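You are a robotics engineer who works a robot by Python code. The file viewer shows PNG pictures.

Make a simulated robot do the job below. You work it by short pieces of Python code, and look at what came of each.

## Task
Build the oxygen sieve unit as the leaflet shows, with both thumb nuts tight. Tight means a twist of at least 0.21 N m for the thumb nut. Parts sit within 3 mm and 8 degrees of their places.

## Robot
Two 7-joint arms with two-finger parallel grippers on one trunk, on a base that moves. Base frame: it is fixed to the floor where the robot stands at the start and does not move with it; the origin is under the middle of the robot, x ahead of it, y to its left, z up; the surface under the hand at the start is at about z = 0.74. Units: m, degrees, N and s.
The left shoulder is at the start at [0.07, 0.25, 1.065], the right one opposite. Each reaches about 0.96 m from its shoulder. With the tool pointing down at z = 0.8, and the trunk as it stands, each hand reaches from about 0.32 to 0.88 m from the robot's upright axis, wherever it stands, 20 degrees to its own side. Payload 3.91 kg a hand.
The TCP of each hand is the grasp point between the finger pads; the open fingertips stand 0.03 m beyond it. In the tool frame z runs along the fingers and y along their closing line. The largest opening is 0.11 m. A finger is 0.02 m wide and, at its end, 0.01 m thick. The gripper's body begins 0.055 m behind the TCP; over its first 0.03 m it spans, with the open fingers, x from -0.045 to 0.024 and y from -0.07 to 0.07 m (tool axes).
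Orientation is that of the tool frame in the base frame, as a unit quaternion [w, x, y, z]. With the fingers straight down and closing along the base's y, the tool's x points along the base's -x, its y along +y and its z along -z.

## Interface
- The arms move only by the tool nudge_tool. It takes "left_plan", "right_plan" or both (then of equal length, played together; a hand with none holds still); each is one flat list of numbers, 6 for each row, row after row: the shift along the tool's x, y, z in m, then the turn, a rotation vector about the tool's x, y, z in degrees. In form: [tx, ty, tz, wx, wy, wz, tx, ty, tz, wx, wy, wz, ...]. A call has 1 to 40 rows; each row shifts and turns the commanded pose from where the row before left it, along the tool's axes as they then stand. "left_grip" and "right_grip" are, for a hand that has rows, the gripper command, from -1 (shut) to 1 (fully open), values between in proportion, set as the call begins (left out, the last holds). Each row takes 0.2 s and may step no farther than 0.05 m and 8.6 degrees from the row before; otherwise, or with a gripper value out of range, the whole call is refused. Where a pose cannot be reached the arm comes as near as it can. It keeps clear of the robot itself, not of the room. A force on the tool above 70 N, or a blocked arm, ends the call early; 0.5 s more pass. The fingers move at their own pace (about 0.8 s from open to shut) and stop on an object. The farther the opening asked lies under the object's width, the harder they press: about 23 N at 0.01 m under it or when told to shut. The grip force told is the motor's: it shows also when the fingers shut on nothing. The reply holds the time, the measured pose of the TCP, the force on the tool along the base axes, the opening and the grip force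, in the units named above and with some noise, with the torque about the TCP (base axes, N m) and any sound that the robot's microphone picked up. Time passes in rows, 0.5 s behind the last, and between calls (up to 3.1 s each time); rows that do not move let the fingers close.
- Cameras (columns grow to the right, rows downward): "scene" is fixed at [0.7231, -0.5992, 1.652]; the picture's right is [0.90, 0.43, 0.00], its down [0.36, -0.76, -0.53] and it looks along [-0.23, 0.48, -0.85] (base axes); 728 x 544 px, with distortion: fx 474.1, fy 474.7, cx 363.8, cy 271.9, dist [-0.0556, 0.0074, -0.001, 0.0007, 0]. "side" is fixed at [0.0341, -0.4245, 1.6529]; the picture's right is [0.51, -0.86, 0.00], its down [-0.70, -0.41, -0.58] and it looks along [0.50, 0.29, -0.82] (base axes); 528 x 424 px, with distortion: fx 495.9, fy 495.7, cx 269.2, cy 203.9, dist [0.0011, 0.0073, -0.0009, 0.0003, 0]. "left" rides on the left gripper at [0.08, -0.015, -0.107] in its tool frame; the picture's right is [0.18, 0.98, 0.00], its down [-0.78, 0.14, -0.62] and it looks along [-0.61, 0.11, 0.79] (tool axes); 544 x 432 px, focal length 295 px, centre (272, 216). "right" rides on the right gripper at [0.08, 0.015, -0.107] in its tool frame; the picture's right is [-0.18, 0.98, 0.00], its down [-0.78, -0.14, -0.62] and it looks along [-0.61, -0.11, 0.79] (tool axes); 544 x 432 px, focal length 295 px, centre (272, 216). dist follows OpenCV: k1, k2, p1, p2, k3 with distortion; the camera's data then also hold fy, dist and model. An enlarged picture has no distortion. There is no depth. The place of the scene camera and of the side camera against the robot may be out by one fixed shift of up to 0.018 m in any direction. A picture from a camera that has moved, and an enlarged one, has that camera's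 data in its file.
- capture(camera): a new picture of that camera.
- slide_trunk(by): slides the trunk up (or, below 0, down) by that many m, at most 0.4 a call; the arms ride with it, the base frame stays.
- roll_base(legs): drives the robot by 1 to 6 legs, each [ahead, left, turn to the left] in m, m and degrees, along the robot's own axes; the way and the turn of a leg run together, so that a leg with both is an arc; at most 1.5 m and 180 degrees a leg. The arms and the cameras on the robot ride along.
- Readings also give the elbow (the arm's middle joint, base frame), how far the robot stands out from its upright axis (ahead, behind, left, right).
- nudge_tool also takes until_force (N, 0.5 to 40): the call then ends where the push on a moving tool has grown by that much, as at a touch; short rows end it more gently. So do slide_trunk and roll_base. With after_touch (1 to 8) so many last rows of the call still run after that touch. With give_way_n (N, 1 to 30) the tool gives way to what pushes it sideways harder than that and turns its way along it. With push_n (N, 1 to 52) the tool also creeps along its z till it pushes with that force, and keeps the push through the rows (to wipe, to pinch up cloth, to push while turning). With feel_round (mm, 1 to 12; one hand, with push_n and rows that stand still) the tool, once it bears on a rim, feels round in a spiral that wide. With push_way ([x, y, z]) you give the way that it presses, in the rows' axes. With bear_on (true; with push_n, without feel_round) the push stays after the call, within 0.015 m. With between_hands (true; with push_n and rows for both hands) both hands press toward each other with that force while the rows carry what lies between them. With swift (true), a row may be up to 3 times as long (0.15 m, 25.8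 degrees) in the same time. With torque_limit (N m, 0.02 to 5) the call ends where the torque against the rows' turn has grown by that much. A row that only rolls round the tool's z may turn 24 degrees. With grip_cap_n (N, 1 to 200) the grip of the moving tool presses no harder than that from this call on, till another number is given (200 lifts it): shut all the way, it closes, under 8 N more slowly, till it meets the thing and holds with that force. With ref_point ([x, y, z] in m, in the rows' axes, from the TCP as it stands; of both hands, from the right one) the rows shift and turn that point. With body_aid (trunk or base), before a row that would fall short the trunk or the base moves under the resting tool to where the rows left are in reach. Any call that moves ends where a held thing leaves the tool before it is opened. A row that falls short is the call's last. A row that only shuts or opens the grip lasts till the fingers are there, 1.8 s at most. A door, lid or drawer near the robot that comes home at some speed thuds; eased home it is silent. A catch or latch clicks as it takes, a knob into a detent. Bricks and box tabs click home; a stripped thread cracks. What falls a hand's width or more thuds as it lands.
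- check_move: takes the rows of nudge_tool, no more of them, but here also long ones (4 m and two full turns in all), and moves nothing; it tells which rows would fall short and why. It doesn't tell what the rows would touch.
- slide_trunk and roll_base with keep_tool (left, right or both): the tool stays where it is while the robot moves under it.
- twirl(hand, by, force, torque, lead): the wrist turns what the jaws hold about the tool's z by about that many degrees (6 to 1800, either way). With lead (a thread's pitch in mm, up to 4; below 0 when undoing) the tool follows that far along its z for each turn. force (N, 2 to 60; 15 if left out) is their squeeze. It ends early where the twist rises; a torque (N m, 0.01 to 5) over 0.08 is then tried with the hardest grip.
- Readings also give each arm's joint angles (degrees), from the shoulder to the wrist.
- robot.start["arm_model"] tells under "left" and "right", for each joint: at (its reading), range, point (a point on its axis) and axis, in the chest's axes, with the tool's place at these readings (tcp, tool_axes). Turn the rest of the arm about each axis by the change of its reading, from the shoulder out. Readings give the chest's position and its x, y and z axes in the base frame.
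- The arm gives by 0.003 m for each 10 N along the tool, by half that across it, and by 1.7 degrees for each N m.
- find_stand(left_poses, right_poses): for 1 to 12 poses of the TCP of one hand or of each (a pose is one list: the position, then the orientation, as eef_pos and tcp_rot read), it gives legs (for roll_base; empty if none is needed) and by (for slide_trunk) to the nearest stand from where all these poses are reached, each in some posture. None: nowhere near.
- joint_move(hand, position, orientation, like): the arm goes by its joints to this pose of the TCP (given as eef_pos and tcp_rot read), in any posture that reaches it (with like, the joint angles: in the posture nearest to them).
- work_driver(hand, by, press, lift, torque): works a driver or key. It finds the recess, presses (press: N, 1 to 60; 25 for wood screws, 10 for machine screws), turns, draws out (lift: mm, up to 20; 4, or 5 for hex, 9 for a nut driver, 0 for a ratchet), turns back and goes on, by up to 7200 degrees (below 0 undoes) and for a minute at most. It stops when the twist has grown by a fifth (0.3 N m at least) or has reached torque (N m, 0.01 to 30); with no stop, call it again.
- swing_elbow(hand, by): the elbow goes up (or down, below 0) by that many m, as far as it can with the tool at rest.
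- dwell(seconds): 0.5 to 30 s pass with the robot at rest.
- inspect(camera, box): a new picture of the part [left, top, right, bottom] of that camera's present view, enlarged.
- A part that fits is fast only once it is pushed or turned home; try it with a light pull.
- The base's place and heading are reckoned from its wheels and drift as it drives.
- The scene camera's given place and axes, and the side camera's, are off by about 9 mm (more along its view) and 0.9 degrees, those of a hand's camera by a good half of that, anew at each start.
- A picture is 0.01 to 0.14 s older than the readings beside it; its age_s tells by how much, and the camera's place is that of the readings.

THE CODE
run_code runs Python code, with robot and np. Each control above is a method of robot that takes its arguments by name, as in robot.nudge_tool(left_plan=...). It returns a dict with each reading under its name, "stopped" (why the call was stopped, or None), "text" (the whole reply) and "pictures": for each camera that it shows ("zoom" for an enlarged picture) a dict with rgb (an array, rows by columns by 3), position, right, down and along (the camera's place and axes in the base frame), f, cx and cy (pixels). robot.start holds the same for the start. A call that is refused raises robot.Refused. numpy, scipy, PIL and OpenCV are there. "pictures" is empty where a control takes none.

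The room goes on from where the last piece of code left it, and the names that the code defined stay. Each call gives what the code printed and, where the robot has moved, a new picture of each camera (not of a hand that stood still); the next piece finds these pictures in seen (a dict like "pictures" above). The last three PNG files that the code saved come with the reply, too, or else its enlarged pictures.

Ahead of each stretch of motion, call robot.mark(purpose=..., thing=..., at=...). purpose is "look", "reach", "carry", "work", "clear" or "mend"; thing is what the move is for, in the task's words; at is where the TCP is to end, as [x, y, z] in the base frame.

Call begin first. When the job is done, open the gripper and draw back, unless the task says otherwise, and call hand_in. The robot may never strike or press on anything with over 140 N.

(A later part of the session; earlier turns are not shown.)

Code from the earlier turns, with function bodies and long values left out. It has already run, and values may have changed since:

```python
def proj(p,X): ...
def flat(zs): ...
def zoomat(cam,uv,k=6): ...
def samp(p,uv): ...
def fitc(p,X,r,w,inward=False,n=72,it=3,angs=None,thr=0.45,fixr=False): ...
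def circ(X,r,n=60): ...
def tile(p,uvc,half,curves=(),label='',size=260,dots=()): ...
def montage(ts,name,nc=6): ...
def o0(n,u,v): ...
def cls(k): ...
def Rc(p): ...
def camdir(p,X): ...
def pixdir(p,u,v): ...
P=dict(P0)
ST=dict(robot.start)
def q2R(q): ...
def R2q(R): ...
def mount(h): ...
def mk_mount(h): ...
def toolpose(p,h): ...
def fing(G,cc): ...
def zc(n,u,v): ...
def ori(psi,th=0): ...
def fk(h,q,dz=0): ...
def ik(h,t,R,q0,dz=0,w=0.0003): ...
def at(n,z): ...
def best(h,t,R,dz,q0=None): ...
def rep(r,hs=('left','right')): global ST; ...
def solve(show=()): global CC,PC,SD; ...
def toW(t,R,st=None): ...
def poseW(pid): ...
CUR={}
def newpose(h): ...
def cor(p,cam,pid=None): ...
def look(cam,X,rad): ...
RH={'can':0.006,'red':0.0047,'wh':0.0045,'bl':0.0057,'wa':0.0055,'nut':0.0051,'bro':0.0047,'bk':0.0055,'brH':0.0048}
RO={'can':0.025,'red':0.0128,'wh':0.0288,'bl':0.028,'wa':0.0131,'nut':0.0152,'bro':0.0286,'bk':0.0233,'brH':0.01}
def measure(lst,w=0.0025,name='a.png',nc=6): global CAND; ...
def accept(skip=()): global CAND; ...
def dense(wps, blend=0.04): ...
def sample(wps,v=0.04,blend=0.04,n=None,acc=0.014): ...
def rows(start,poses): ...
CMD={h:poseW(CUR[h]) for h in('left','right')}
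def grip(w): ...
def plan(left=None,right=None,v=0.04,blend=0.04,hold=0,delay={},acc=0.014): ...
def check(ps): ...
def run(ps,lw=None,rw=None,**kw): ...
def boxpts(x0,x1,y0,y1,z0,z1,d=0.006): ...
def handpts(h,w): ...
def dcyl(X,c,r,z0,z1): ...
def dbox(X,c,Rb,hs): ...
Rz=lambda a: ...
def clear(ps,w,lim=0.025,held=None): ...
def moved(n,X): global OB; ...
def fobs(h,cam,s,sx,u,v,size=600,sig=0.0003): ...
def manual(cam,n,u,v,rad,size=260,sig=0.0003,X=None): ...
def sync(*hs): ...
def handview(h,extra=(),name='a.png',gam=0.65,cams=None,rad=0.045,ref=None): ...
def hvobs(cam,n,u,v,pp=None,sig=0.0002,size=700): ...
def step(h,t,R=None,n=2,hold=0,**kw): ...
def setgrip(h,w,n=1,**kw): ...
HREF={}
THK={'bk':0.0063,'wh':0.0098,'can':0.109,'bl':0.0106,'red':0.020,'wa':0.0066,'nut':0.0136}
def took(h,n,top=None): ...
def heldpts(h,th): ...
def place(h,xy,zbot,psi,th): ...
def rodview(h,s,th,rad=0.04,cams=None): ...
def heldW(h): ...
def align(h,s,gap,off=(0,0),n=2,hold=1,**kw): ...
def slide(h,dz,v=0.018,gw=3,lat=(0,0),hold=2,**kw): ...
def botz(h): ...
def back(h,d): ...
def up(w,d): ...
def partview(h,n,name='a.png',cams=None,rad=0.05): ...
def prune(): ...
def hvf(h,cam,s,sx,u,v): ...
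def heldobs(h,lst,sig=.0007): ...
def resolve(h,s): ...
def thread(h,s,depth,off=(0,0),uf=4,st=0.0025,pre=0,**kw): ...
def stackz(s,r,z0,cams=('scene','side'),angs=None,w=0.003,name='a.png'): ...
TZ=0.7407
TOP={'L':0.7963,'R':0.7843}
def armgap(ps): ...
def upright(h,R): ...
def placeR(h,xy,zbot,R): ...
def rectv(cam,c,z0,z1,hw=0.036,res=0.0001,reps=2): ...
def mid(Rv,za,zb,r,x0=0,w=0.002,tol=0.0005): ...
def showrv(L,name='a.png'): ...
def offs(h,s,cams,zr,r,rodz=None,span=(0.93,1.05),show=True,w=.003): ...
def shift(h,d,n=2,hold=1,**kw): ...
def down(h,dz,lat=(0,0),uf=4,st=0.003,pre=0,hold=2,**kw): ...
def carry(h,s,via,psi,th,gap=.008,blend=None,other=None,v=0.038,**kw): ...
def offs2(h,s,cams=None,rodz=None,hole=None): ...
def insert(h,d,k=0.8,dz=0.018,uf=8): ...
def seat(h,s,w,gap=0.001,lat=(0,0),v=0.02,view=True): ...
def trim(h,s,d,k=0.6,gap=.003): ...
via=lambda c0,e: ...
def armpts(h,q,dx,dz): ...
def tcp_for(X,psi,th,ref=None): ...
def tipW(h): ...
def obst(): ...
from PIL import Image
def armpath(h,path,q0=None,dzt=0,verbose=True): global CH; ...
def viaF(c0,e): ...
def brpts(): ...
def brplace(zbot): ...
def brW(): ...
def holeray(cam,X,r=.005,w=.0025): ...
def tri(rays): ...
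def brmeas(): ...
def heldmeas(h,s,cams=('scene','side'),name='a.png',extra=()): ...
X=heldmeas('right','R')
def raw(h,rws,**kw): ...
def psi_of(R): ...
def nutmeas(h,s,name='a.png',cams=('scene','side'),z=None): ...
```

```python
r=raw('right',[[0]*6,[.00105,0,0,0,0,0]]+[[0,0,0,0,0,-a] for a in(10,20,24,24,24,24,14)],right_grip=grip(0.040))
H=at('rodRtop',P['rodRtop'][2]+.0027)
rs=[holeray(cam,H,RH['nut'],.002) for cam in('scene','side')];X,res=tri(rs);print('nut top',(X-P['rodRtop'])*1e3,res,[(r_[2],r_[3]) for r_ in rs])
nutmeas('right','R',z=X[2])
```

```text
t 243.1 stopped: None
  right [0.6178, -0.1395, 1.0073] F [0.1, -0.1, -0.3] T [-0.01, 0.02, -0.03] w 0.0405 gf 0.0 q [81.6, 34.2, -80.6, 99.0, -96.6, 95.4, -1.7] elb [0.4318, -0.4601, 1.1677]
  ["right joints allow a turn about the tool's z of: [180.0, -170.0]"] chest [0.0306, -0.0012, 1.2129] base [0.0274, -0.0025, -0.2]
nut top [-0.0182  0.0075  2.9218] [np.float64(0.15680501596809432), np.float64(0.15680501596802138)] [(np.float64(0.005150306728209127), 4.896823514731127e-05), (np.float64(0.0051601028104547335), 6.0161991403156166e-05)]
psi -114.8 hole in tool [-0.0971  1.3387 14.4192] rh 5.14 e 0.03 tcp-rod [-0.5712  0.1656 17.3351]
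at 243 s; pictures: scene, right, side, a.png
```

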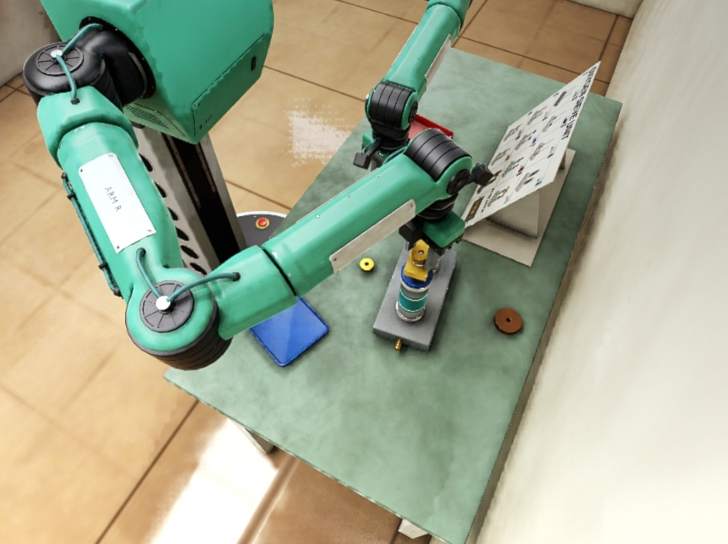

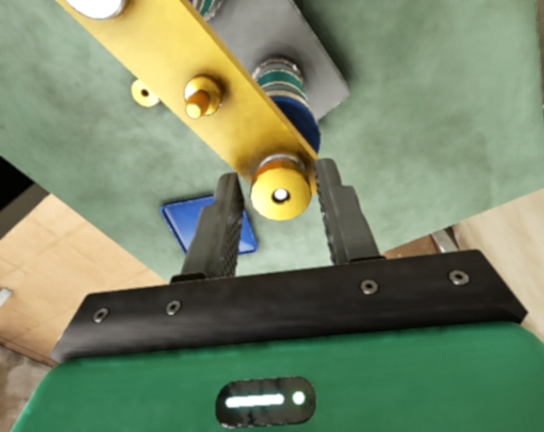

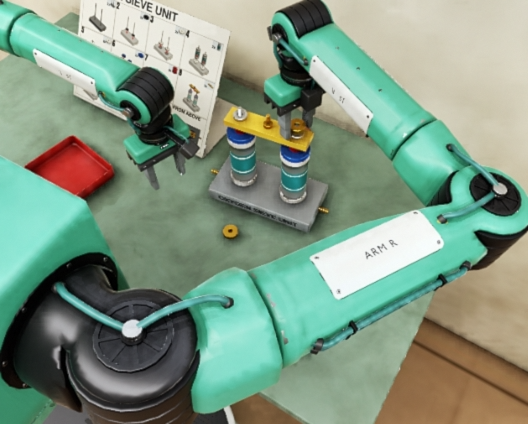

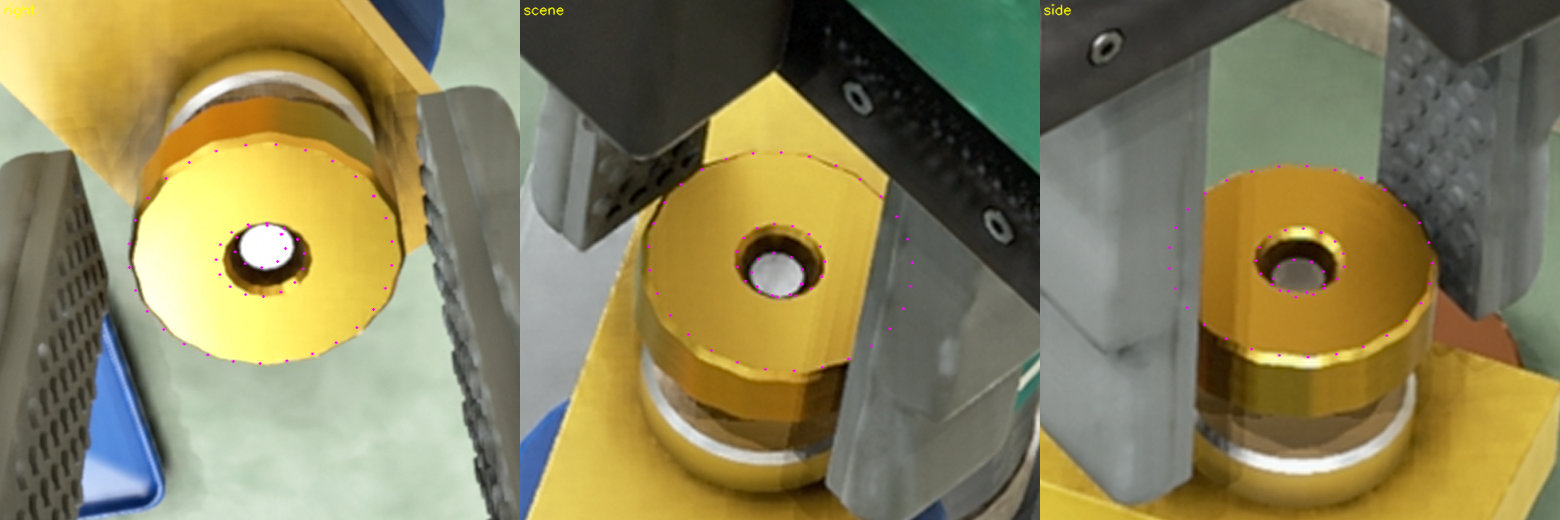

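```python
def rodcheck(s,cams=('scene','side')):
    T=P['rod%stop'%s];rs=[holeray(cam,T,.003,.0015) for cam in cams];X,res=tri(rs);print('rod',s,'tip moved',((X-T)*1e3).round(2),np.round(res,2),[round(r_[2]*1e3,2) for r_ in rs])
r=raw('right',[[-.0003,.0011,-.0008,0,0,0]])
nutmeas('right','R',z=X[2])
r=rep(robot.twirl(hand='right',by=1080,force=15,torque=0.3,lead=1.25),['right'])
print(r['text'])
newpose('right');sync('right')
nutmeas('right','R',z=X[2]-.00375)
```

```text
t 243.8 stopped: None
  right [0.6202, -0.1401, 1.0096] F [-0.1, -0.2, 0.4] T [-0.02, 0.0, 0.0] w 0.0405 gf 0.0 q [81.7, 34.2, -80.5, 98.7, -96.4, 95.5, -1.9] elb [0.4311, -0.4593, 1.1677]
  ["right joints allow a turn about the tool's z of: [180.0, -170.0]"] chest [0.0307, -0.0011, 1.2129] base [0.0274, -0.0025, -0.2]
psi -114.8 hole in tool [-0.1647 -0.4386 16.1821] rh 5.15 e 0.03 tcp-rod [ 0.3588 -0.3518 19.1045]
t 301.9 stopped: None
  right [0.6205, -0.1422, 1.0062] F [-0.9, 0.3, -0.6] T [0.0, 0.0, 0.0] w 0.0477 gf 0.0 q [70.4, 31.3, -65.5, 98.7, -105.2, 105.8, 156.7] elb [0.4281, -0.4468, 1.1019]
  ['fingers rolled: 1060.0', 'strokes: 7'] chest [0.0307, -0.001, 1.2129] base [0.0274, -0.0025, -0.2]
time: 301.9
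left_eef_pos: [0.4698, 0.0627, 0.8996]
left_tcp_rot: [0.001, -0.563, 0.826, 0.0]
left_contact_force: [-0.6, -0.3, 0.7]
left_mean force: [0.23, -0.02, -0.04]
left_ft_torque: [-0.01, -0.02, 0.02]
left_width: 0.0497
left_finger_force: 0.1
left_joint angles: [77.9, 30.2, -96.6, 118.3, -105.5, 83.9, -21.6]
left_elbow: [0.4449, 0.4313, 1.137]
right_eef_pos: [0.6205, -0.1422, 1.0062]
right_tcp_rot: [-0.001, -0.673, 0.74, 0.0]
right_contact_force: [-0.9, 0.3, -0.6]
right_mean force: [0.12, -0.1, -0.2]
right_ft_torque: [0.0, 0.0, 0.0]
right_width: 0.0477
right_finger_force: 0.0
right_joint angles: [70.4, 31.3, -65.5, 98.7, -105.2, 105.8, 156.7]
right_elbow: [0.4281, -0.4468, 1.1019]
trunk travel left (down, up): [-0.648, 0.292]
robot x, y, heading: [0.0274, -0.0025, -0.2]
stands out: [0.653, 0.29, 0.503, 0.524]
chest position: [0.0307, -0.001, 1.2129]
chest axes: [[1.0, -0.0048, -0.0042], [0.0048, 1.0, 0.0002], [0.0042, -0.0002, 1.0]]
fingers rolled: 1060.0
strokes: 7
psi 84.5 hole in tool [ 0.3794  0.1514 16.0534] rh 5.12 e 0.03 tcp-rod [-0.1936 -0.4587 15.224 ]
at 302 s; pictures: scene, right, side, a.png
```

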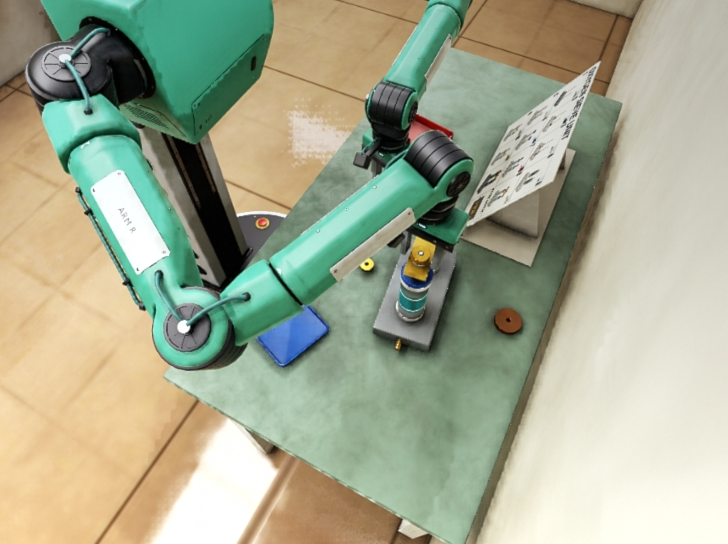

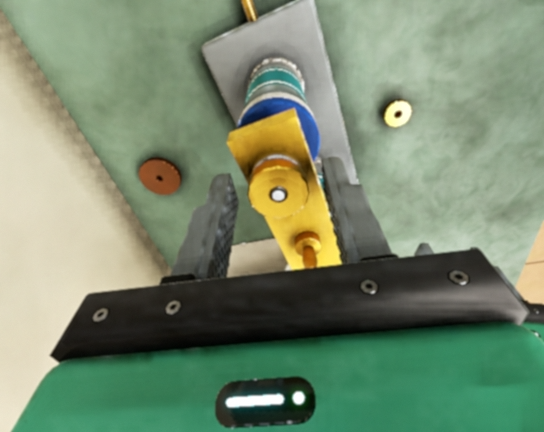

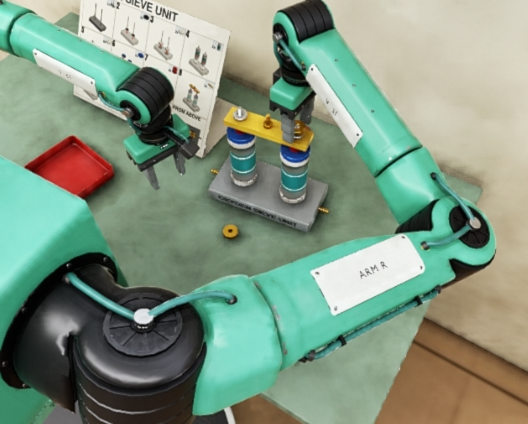

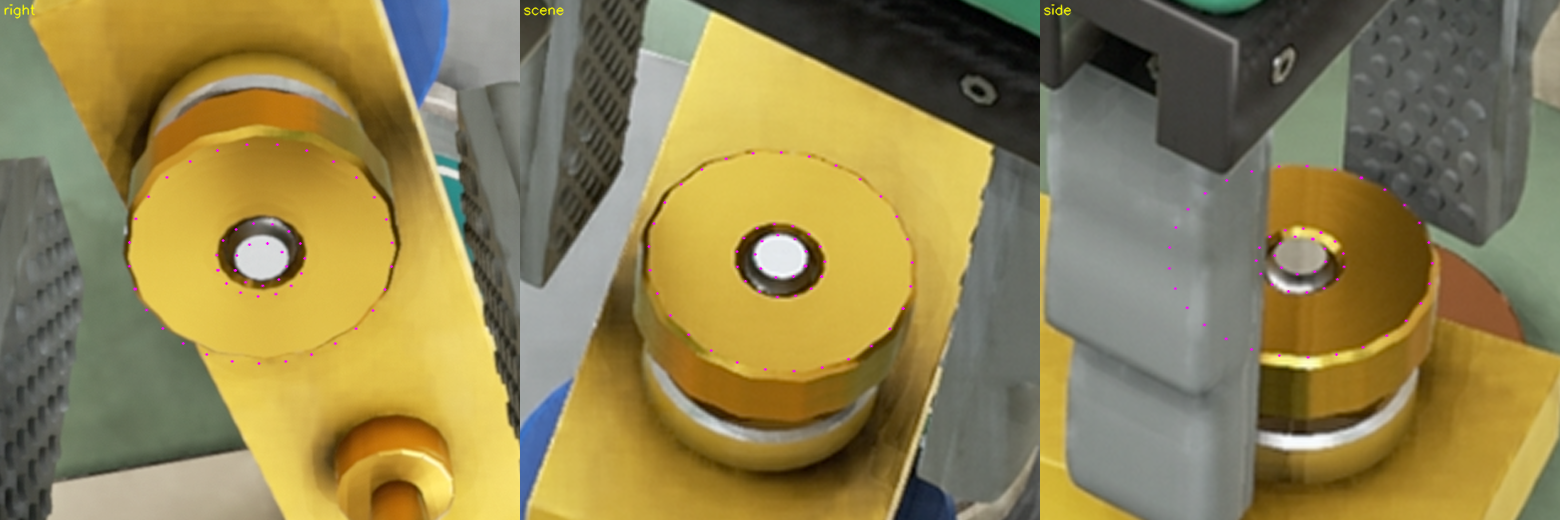

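```python
r=rep(robot.twirl(hand='right',by=1080,force=15,torque=0.3,lead=1.25),['right'])
newpose('right');sync('right')
nutmeas('right','R',z=TOP['R']+THK['nut'])
rodcheck('L')
```

```text
t 336.8 stopped: the twist at the wrist rose to the torque asked for
  right [0.6196, -0.1402, 1.0055] F [1.0, 0.0, -0.7] T [-0.02, 0.03, 0.01] w 0.0474 gf 0.0 q [73.1, 32.2, -69.3, 98.4, -102.5, 103.1, 93.6] elb [0.4282, -0.4517, 1.1197]
  ['fingers rolled: 271.0', 'strokes: 4', 'stopped: the twist at the wrist rose to the torque asked for'] chest [0.0307, -0.001, 1.2129] base [0.0274, -0.0025, -0.2]
psi 148.2 hole in tool [-0.5505  0.1349 18.6095] rh 5.19 e 0.03 tcp-rod [-0.5414  0.1509 15.3478]
rod L tip moved [-0.16  0.25 -0.62] [0.34 0.34] [np.float64(8.37), np.float64(4.08)]
at 337 s; pictures: scene, right, side, a.png
```

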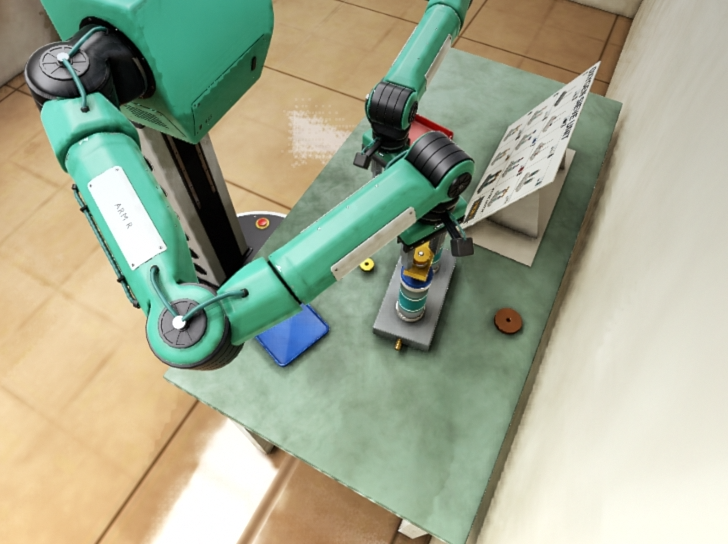

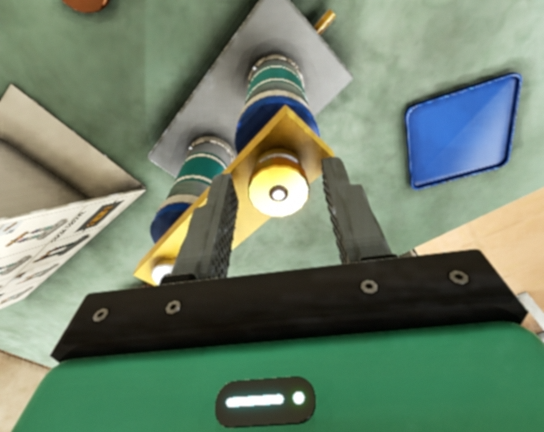

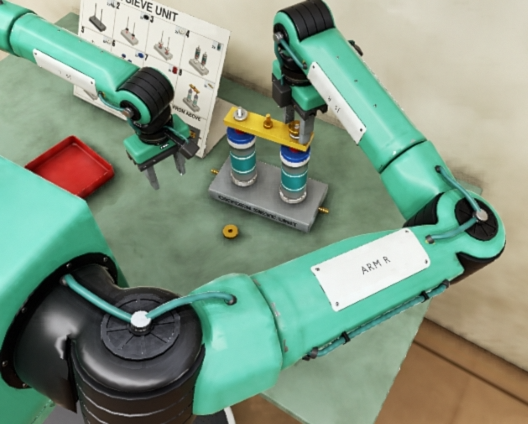

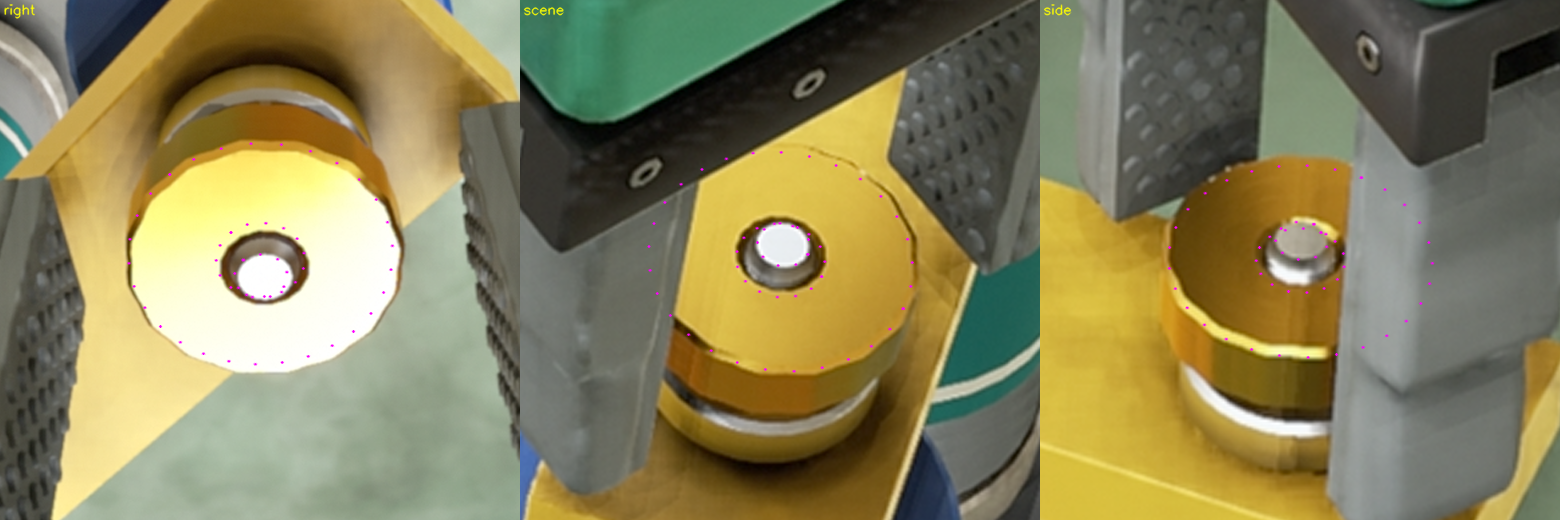

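```python
def ring(X,r,w=.002,cams=('scene','side'),angs=None,inward=False,tiles=None):
    rs=[]
    for cam in cams:
        p=look(cam,X,r*1.5);Xh,rh,eh,pts=fitc(p,X,r,w,inward=inward,angs=None if angs is None else angs.get(cam));Xh,rh,eh,pts=fitc(p,Xh,rh,.0008,inward=inward,angs=None if angs is None else angs.get(cam))
        d=Xh-p['position'];rs.append((p['position'],d/np.linalg.norm(d),rh,eh))
        if tiles is not None:
            uv=proj(p,X)[0];tiles.append(tile(p,uv,np.abs(proj(p,circ(X,r*1.45))-uv).max(),[circ(Xh,rh,40)],cam,size=390))
    Y,res=tri(rs);print(Y.round(5),'res',np.round(res,2),[(round(a[2]*1e3,2),round(a[3]*1e3,2)) for a in rs]);return Y
ts=[]
Yn=ring(at('rodRtop',.9892),.00515,w=.001,inward=True,tiles=ts)
Yw=ring(at('rodLtop',.9735),.01305,w=.0012,tiles=ts)
montage(ts,'a.png',4)
for nm,cam,X_,rad in(('b.png','side',at('rodRtop',.95),.075),('c.png','scene',at('rodRtop',.95),.075)):
    q=look(cam,X_,rad);im=Image.fromarray(q['rgb']);im.resize((im.width*2,im.height*2),Image.LANCZOS).save(nm)
```

```text
[ 0.6187 -0.1408  0.9894] res [0.01 0.01] [(np.float64(5.16), 0.04), (np.float64(5.16), 0.19)]
[ 0.6072 -0.025   0.9738] res [0.36 0.36] [(np.float64(8.21), 0.28), (np.float64(12.98), 0.08)]
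at 337 s; pictures: a.png, b.png, c.png
```

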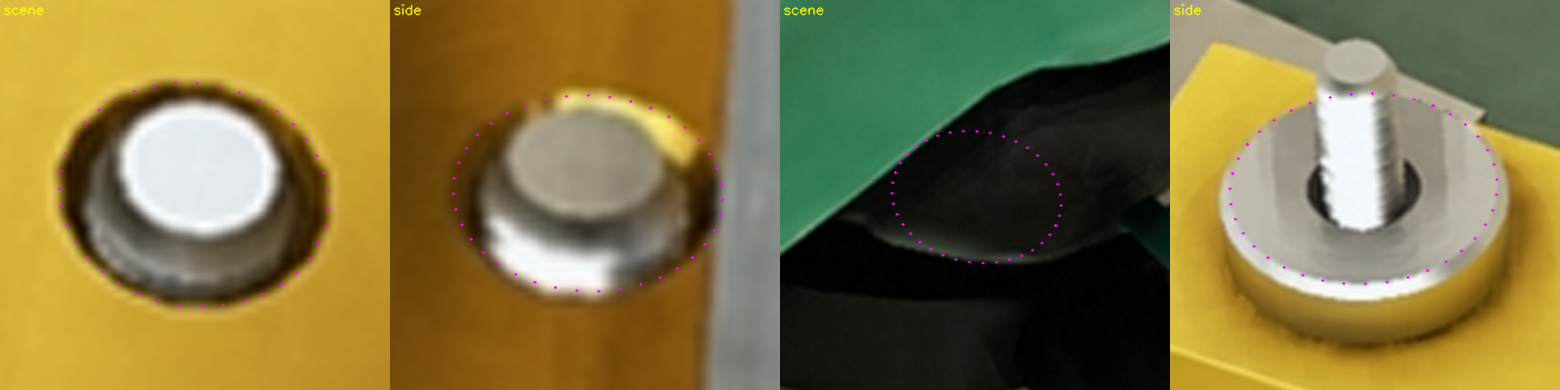

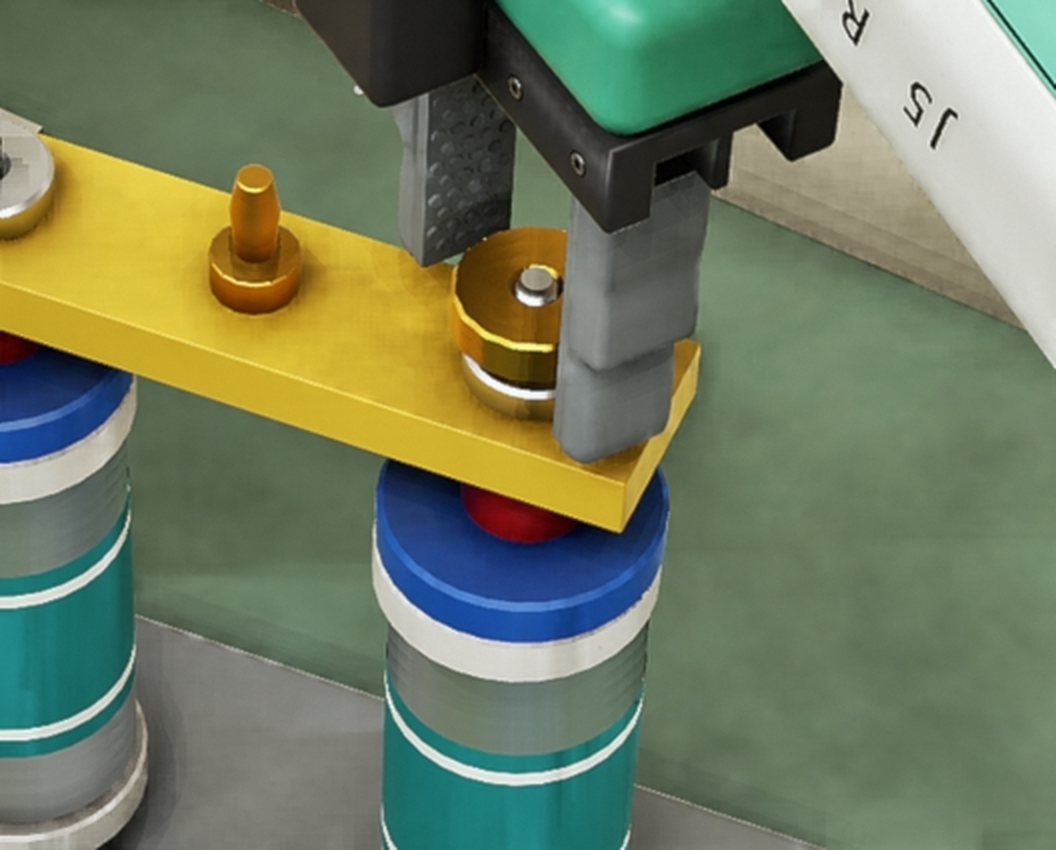

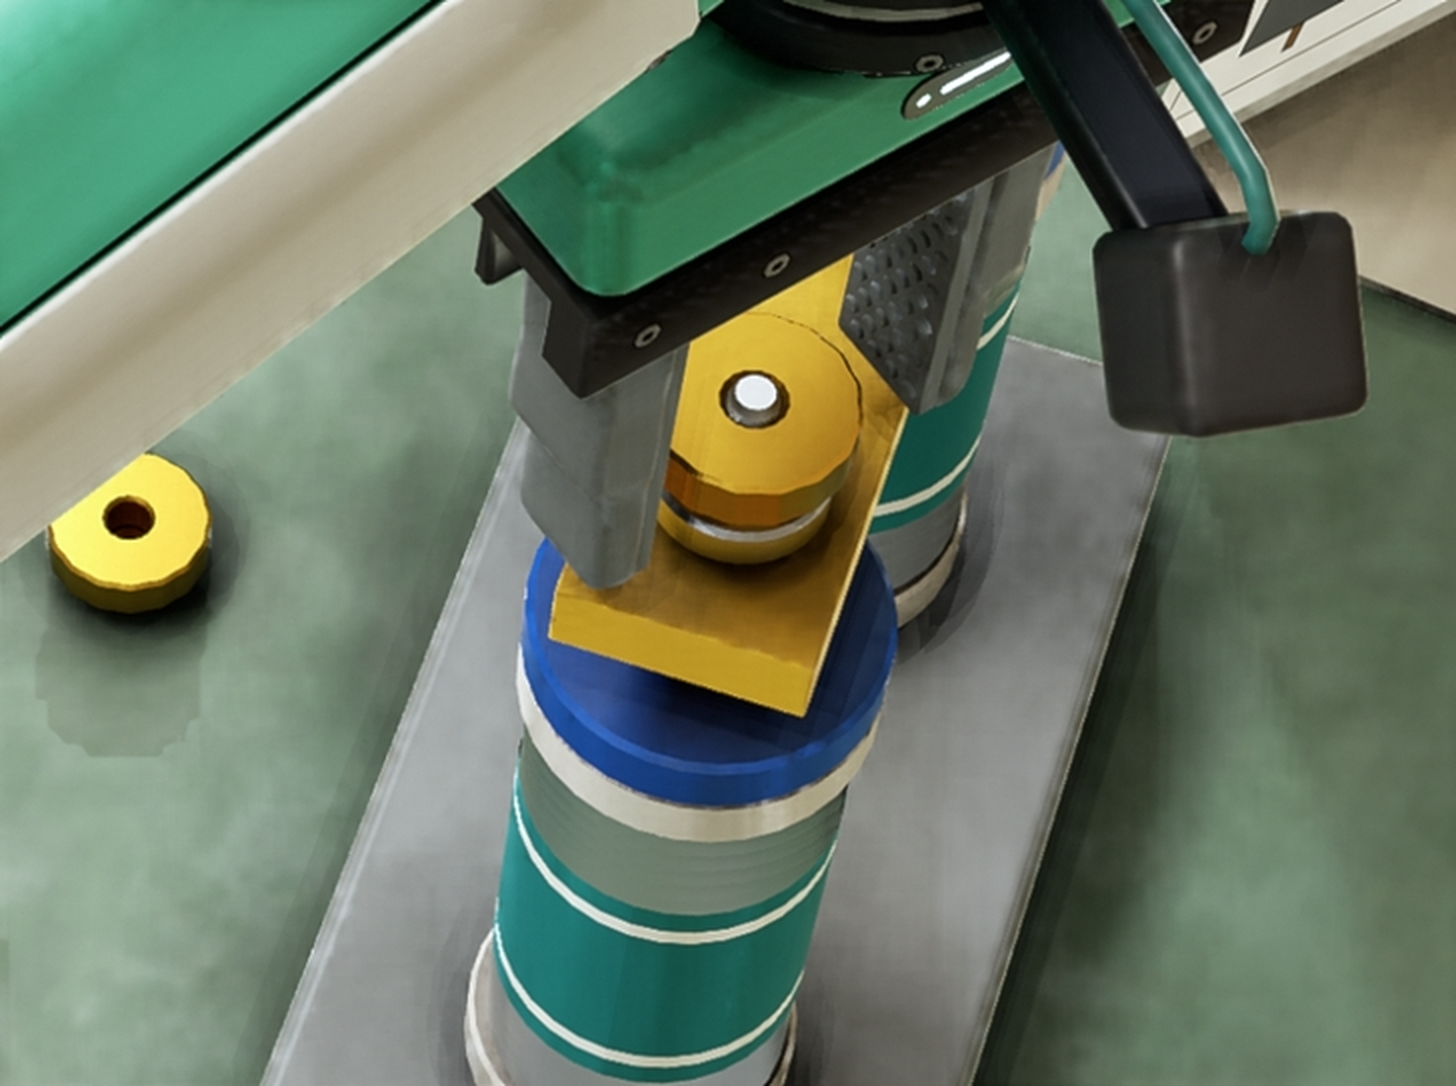

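```python
TOP['L']=0.974;TOP['R']=0.9894
_obst2=obst
def obst():
    O=_obst2();O['nutR']=lambda X:dcyl(X,P['rodRtop'],.0163,.974,.9894);return O
c1=CMD['right'];Rr=ori(psi_of(c1[1]),0);CMD['right']=c1=(c1[0],Rr)
wr=[(c1[0]+[0,0,.06],Rr),(np.array([.52,-.27,1.05]),Rr),(np.array([.45,-.34,1.0]),Rr)]
pr=sample([c1]+wr,.036,[.025,.06])
newpose('left');t,R=poseW(CUR['left']);print(t-CMD['left'][0]);CMD['left']=(0.5*(t+CMD['left'][0]),CMD['left'][1])
c0=CMD['left'];gN1=tcp_for(at('nut1',TZ+.003),68,0)
pl=sample([c0,(gN1[0]+[-.006,.01,.07],c0[1]),up(gN1,.028)],.03,[.035])
pl=[c0]*3+pl
n=max(len(pl),len(pr))
ps={'left':pl+[pl[-1]]*(n-len(pl)),'right':pr+[pr[-1]]*(n-len(pr))}
clear({'right':ps['right']},.0474,lim=.03);clear({'left':ps['left']},.05,lim=.04);armgap(ps)
c=check(ps)
assert 'every row' in c['text']
robot.mark(purpose='reach',thing='thumb nut',at=gN1[0].tolist())
r=run(ps)
measure([('left','nut1'),('scene','nut1')],name='a.png')
partview('left','nut1','b.png',cams=('left','scene'))
```

```text
[-0.0007 -0.0004  0.001 ]
clear right ['fing-rodR 19.6', 'fing-stackR 9.4', 'fing-bridge 10.8', 'fing-nutR 7.3']
clear left ['fing-table 29.8', 'fing-nut1 17.5', 'fing-base 26.7', 'body-stackL 27.1', 'body-bridge 36.2']
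hands apart 0.122
rows [13, 13] every row is in reach
t 339.9 stopped: None
  left [0.485, -0.066, 0.7996] F [0.1, 0.1, 0.0] T [0.0, -0.01, 0.0] w 0.0497 gf 0.1 q [69.6, 10.0, -100.5, 96.4, -112.1, 79.0, -20.6] elb [0.4677, 0.2982, 1.0698]
  right [0.4527, -0.3391, 0.9982] F [0.6, 0.2, 1.1] T [0.02, -0.01, 0.0] w 0.0474 gf 0.0 q [74.5, 73.6, -76.4, 129.3, -93.9, 91.8, 86.6] elb [0.2231, -0.6287, 1.1828]
  ["left joints allow a turn about the tool's z of: [150.0, -230.0]", "right joints allow a turn about the tool's z of: [80.0, -250.0]"] chest [0.0291, -0.0022, 1.2115] base [0.0274, -0.0025, -0.2]
   left meas-cmd mm [ 0.6 -1.7  1.1] deg [-0.01 -0.05  0.5 ]
   right meas-cmd mm [ 0.4 -0.  -1.7] deg [ 0.16  0.48 -0.  ]
0 left nut1 d [1.04 1.77] rh 5.24 0.04 ro 15.39 0.10 o-h [-0.   -0.04]
1 scene nut1 d [-0.07  0.03] rh 5.12 0.05 ro 15.19 0.28 o-h [-0.11 -0.1 ]
at 340 s; pictures: scene, right, left, side, a.png, b.png
```

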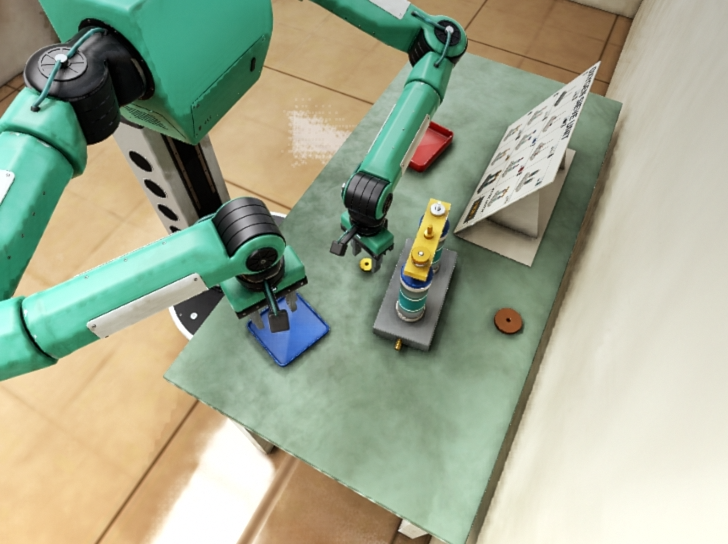

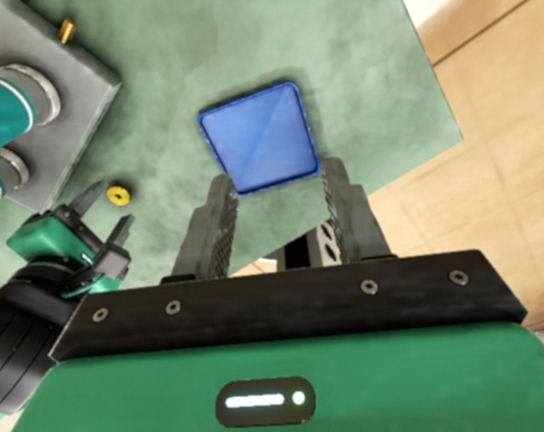

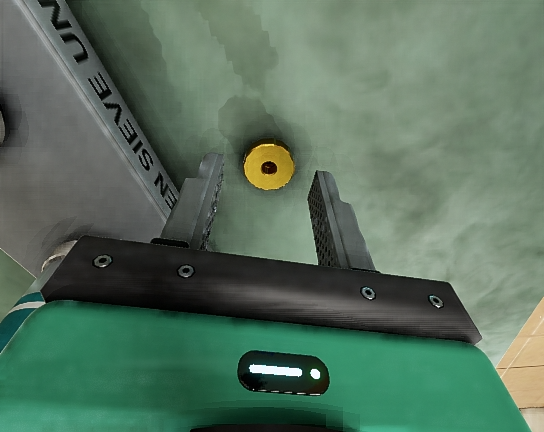

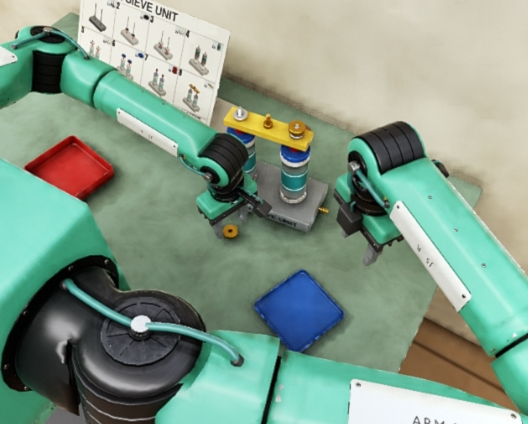

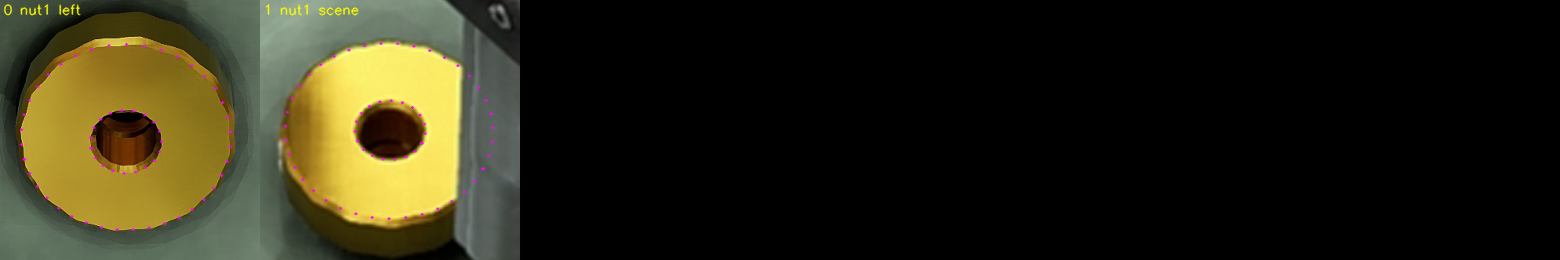

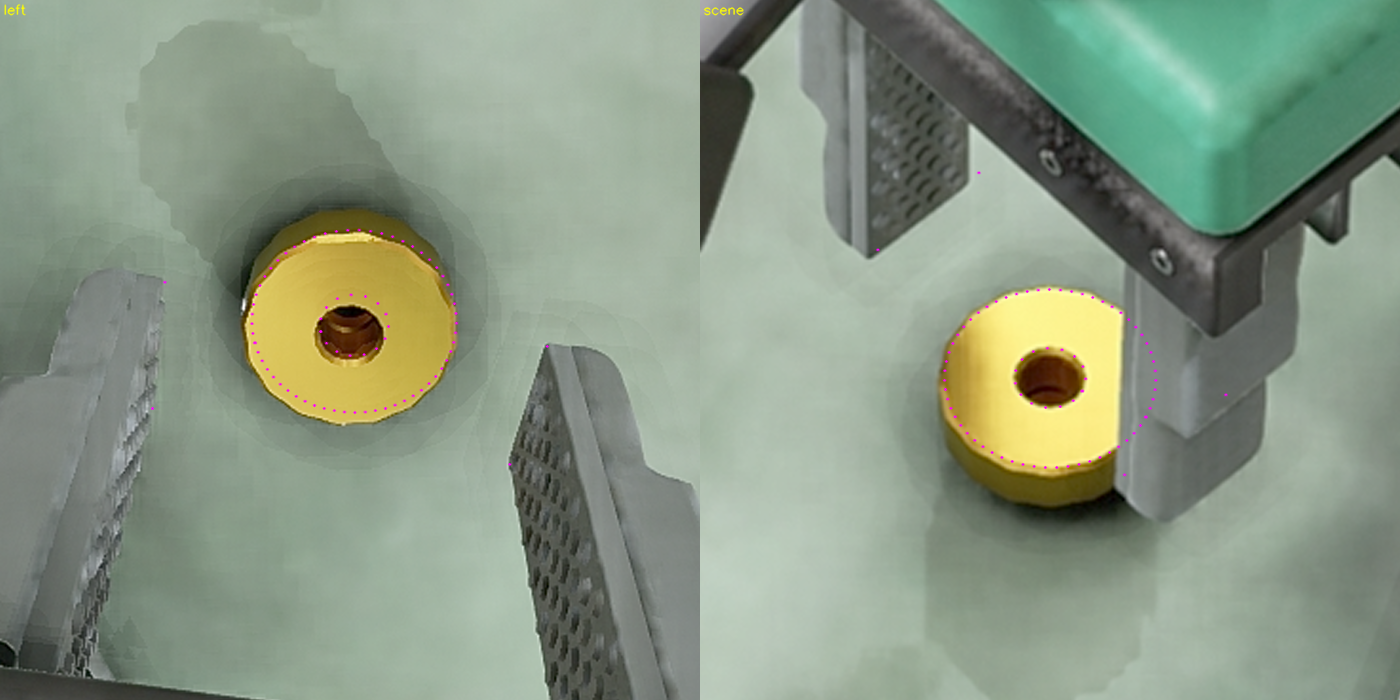

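```python
accept()
hvf('left','scene',1,1,170,257);hvf('left','scene',1,-1,268,184)
prune();solve(['nut1'])
t,R=poseW(CUR['left']);print('meas-cmd',(t-CMD['left'][0])*1e3,'nut in tool',R.T@(P['nut1']-t)*1e3)
CMD['left']=(CMD['left'][0]+0.8*(t-CMD['left'][0]),CMD['left'][1])
gN1=tcp_for(at('nut1',TZ+.003),68,0)
ps=plan(left=[gN1],v=0.012,acc=0.007,hold=1)
clear(ps,.05)
r=run(ps)
measure([('left','nut1')],name='a.png')
accept();prune();solve()
t,R=poseW(CUR['left']);print('nut in tool',R.T@(P['nut1']-t)*1e3,'tip',tipW('left')[2]-TZ)
partview('left','nut1','b.png',cams=('left','scene'))
```

```text
cost 100.6 n 222 rms mm 0.132
nut1 [ 0.4838 -0.0633  0.7554] [0.5 0.5 0.3]
meas-cmd [-0.142  -2.8703  0.4337] nut in tool [-2.7248  0.9547 45.5146]
clear left ['fing-table 1.8', 'fing-nut1 8.4', 'fing-base 23.2']
t 341.2 stopped: None
  left [0.4859, -0.0635, 0.7725] F [-0.2, 0.3, 1.0] T [-0.01, -0.01, -0.06] w 0.0497 gf 0.0 q [67.6, 9.9, -102.0, 94.2, -114.0, 76.8, -21.7] elb [0.4642, 0.2976, 1.057]
  ["left joints allow a turn about the tool's z of: [150.0, -230.0]"] chest [0.0292, -0.0021, 1.2115] base [0.0274, -0.0025, -0.2]
   left meas-cmd mm [ 0.5  1.8 -0.6] deg [0.09 0.03 0.54]
0 left nut1 d [-0.47  0.4 ] rh 5.18 0.03 ro 15.17 0.10 o-h [ 0.   -0.01]
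cost 100.9 n 223 rms mm 0.132
nut in tool [ 1.8141  0.3078 16.3874] tip 0.0023130792770859054
at 341 s; pictures: scene, left, side, a.png, b.png
```

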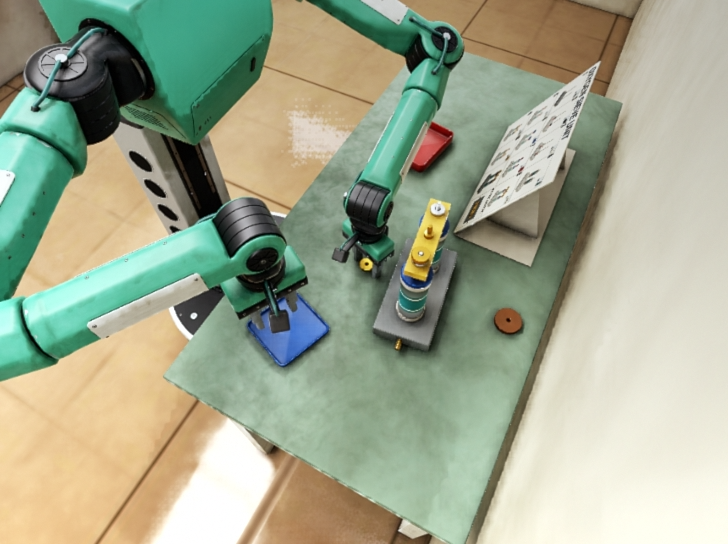

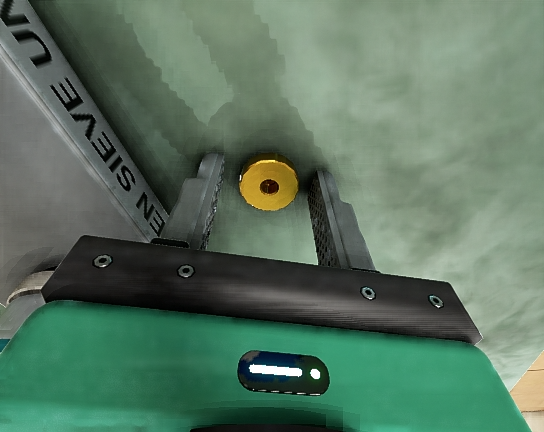

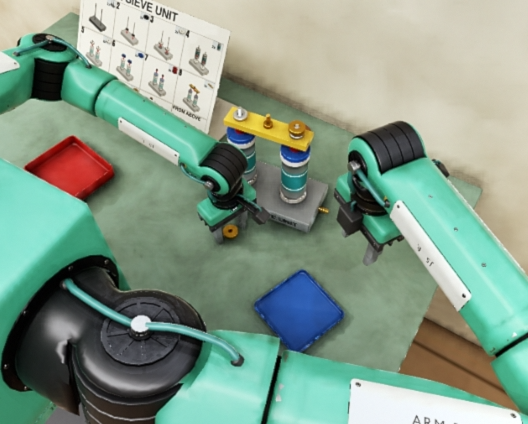

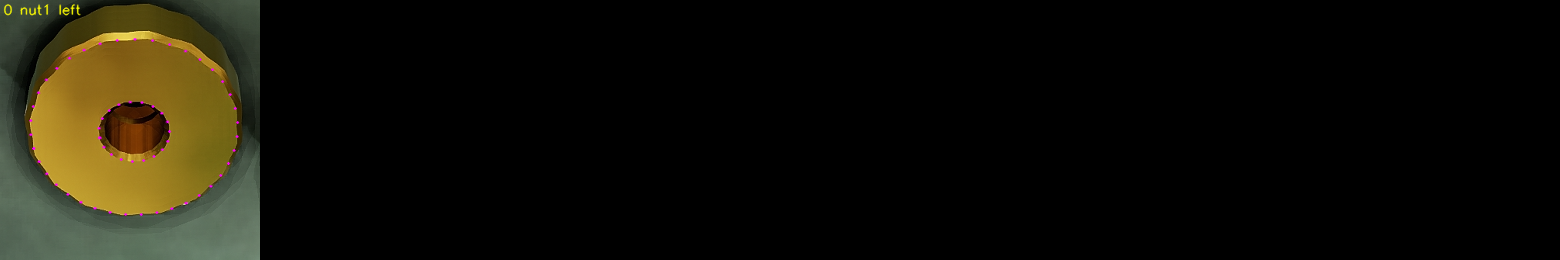

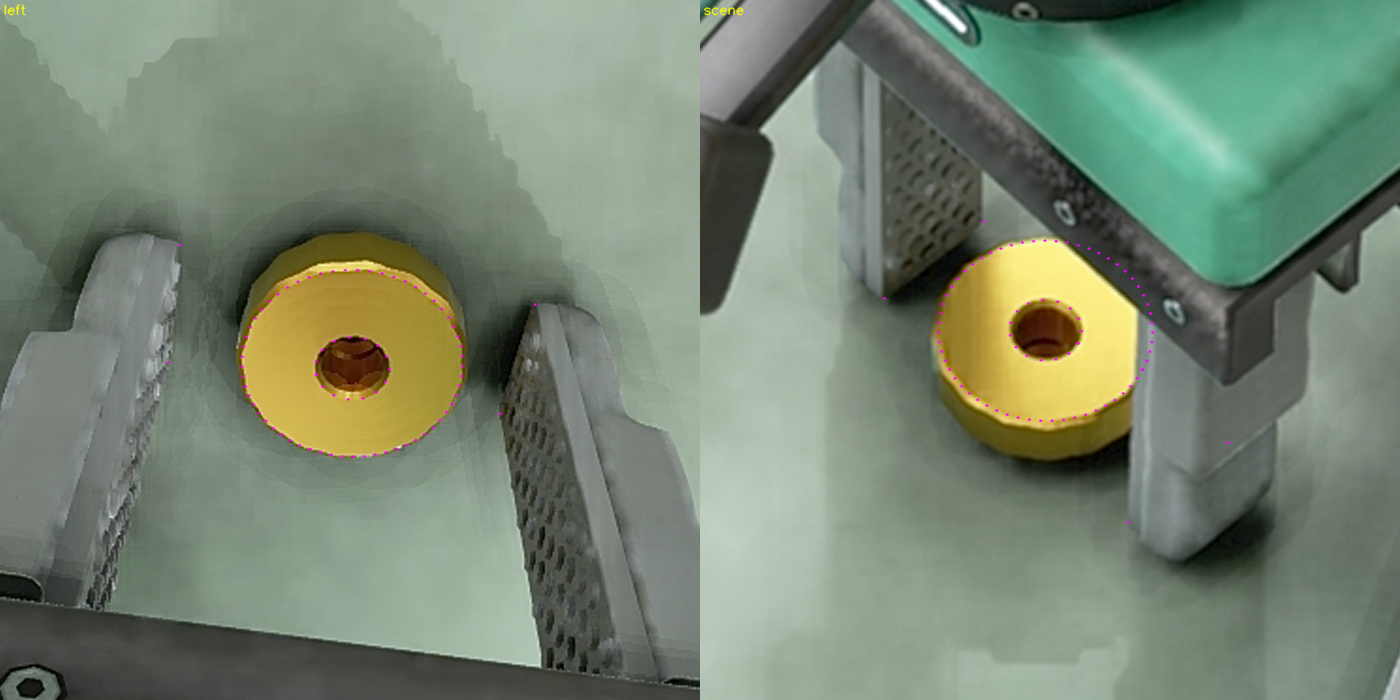

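```python
r=setgrip('left',0.019)
took('left','nut1')
o,d,rh,eh,p_,Xh=holeray('left',heldW('left'),RH['nut'])
t,R=poseW(CUR['left']);hh=R.T@(Xh-t);print('hole in tool',hh*1e3,rh,eh)
HREF['left']=np.array([hh[0],0,hh[2]]);P['Hnut1']=HREF['left'].copy()
assert 0.029<ST['left_width']<0.034
CMD['left']=(0.5*(t+CMD['left'][0]),CMD['left'][1])
c0=CMD['left'];e=place('left',P['rodLtop'],P['rodLtop'][2]+.006,68,0)
wl=[(c0[0]+[-.008,0,.12],c0[1]),(np.array([.495,-.05,e[0][2]+.025]),c0[1]),(np.array([.585,-.03,e[0][2]+.04]),c0[1]),up(e,.022),up(e,.009)]
pl=sample([c0]+wl,.036,[.05,.05,.03,.015])+[up(e,.005),up(e,.002),e,e]
ps={'left':pl};clear(ps,.031,lim=.04,held=heldpts('left',0));armgap(ps);c=check(ps)
```

```text
t 341.8 stopped: None
  left [0.4864, -0.0633, 0.7724] F [0.4, -0.3, -0.4] T [0.02, 0.0, 0.04] w 0.0304 gf 22.7 q [67.6, 9.9, -102.0, 94.1, -113.9, 76.8, -21.8] elb [0.4634, 0.2989, 1.0556]
  ["left joints allow a turn about the tool's z of: [150.0, -230.0]"] chest [0.0292, -0.0021, 1.2115] base [0.0274, -0.0025, -0.2]
   left meas-cmd mm [1.4 1.7 0.7] deg [0.1  0.13 0.51]
held top in tool [0.0021 0.     0.0178]
hole in tool [ 1.1475  0.002  17.7858] 0.0052268168393331624 3.610347610349517e-05
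clear left ['fing-table 2.2', 'fing-rodL 14.3', 'fing-stackL 25.5', 'fing-base 30.8', 'fing-bridge 34.0', 'body-stackL 32.8', 'body-bridge 36.4', 'held-table -0.3', 'held-rodL 13.7', 'held-stackL 23.1', 'held-bridge 31.5']
hands apart 0.108
rows [19] every row is in reach
at 342 s; pictures: scene, left, side, 900_zoom.png
```

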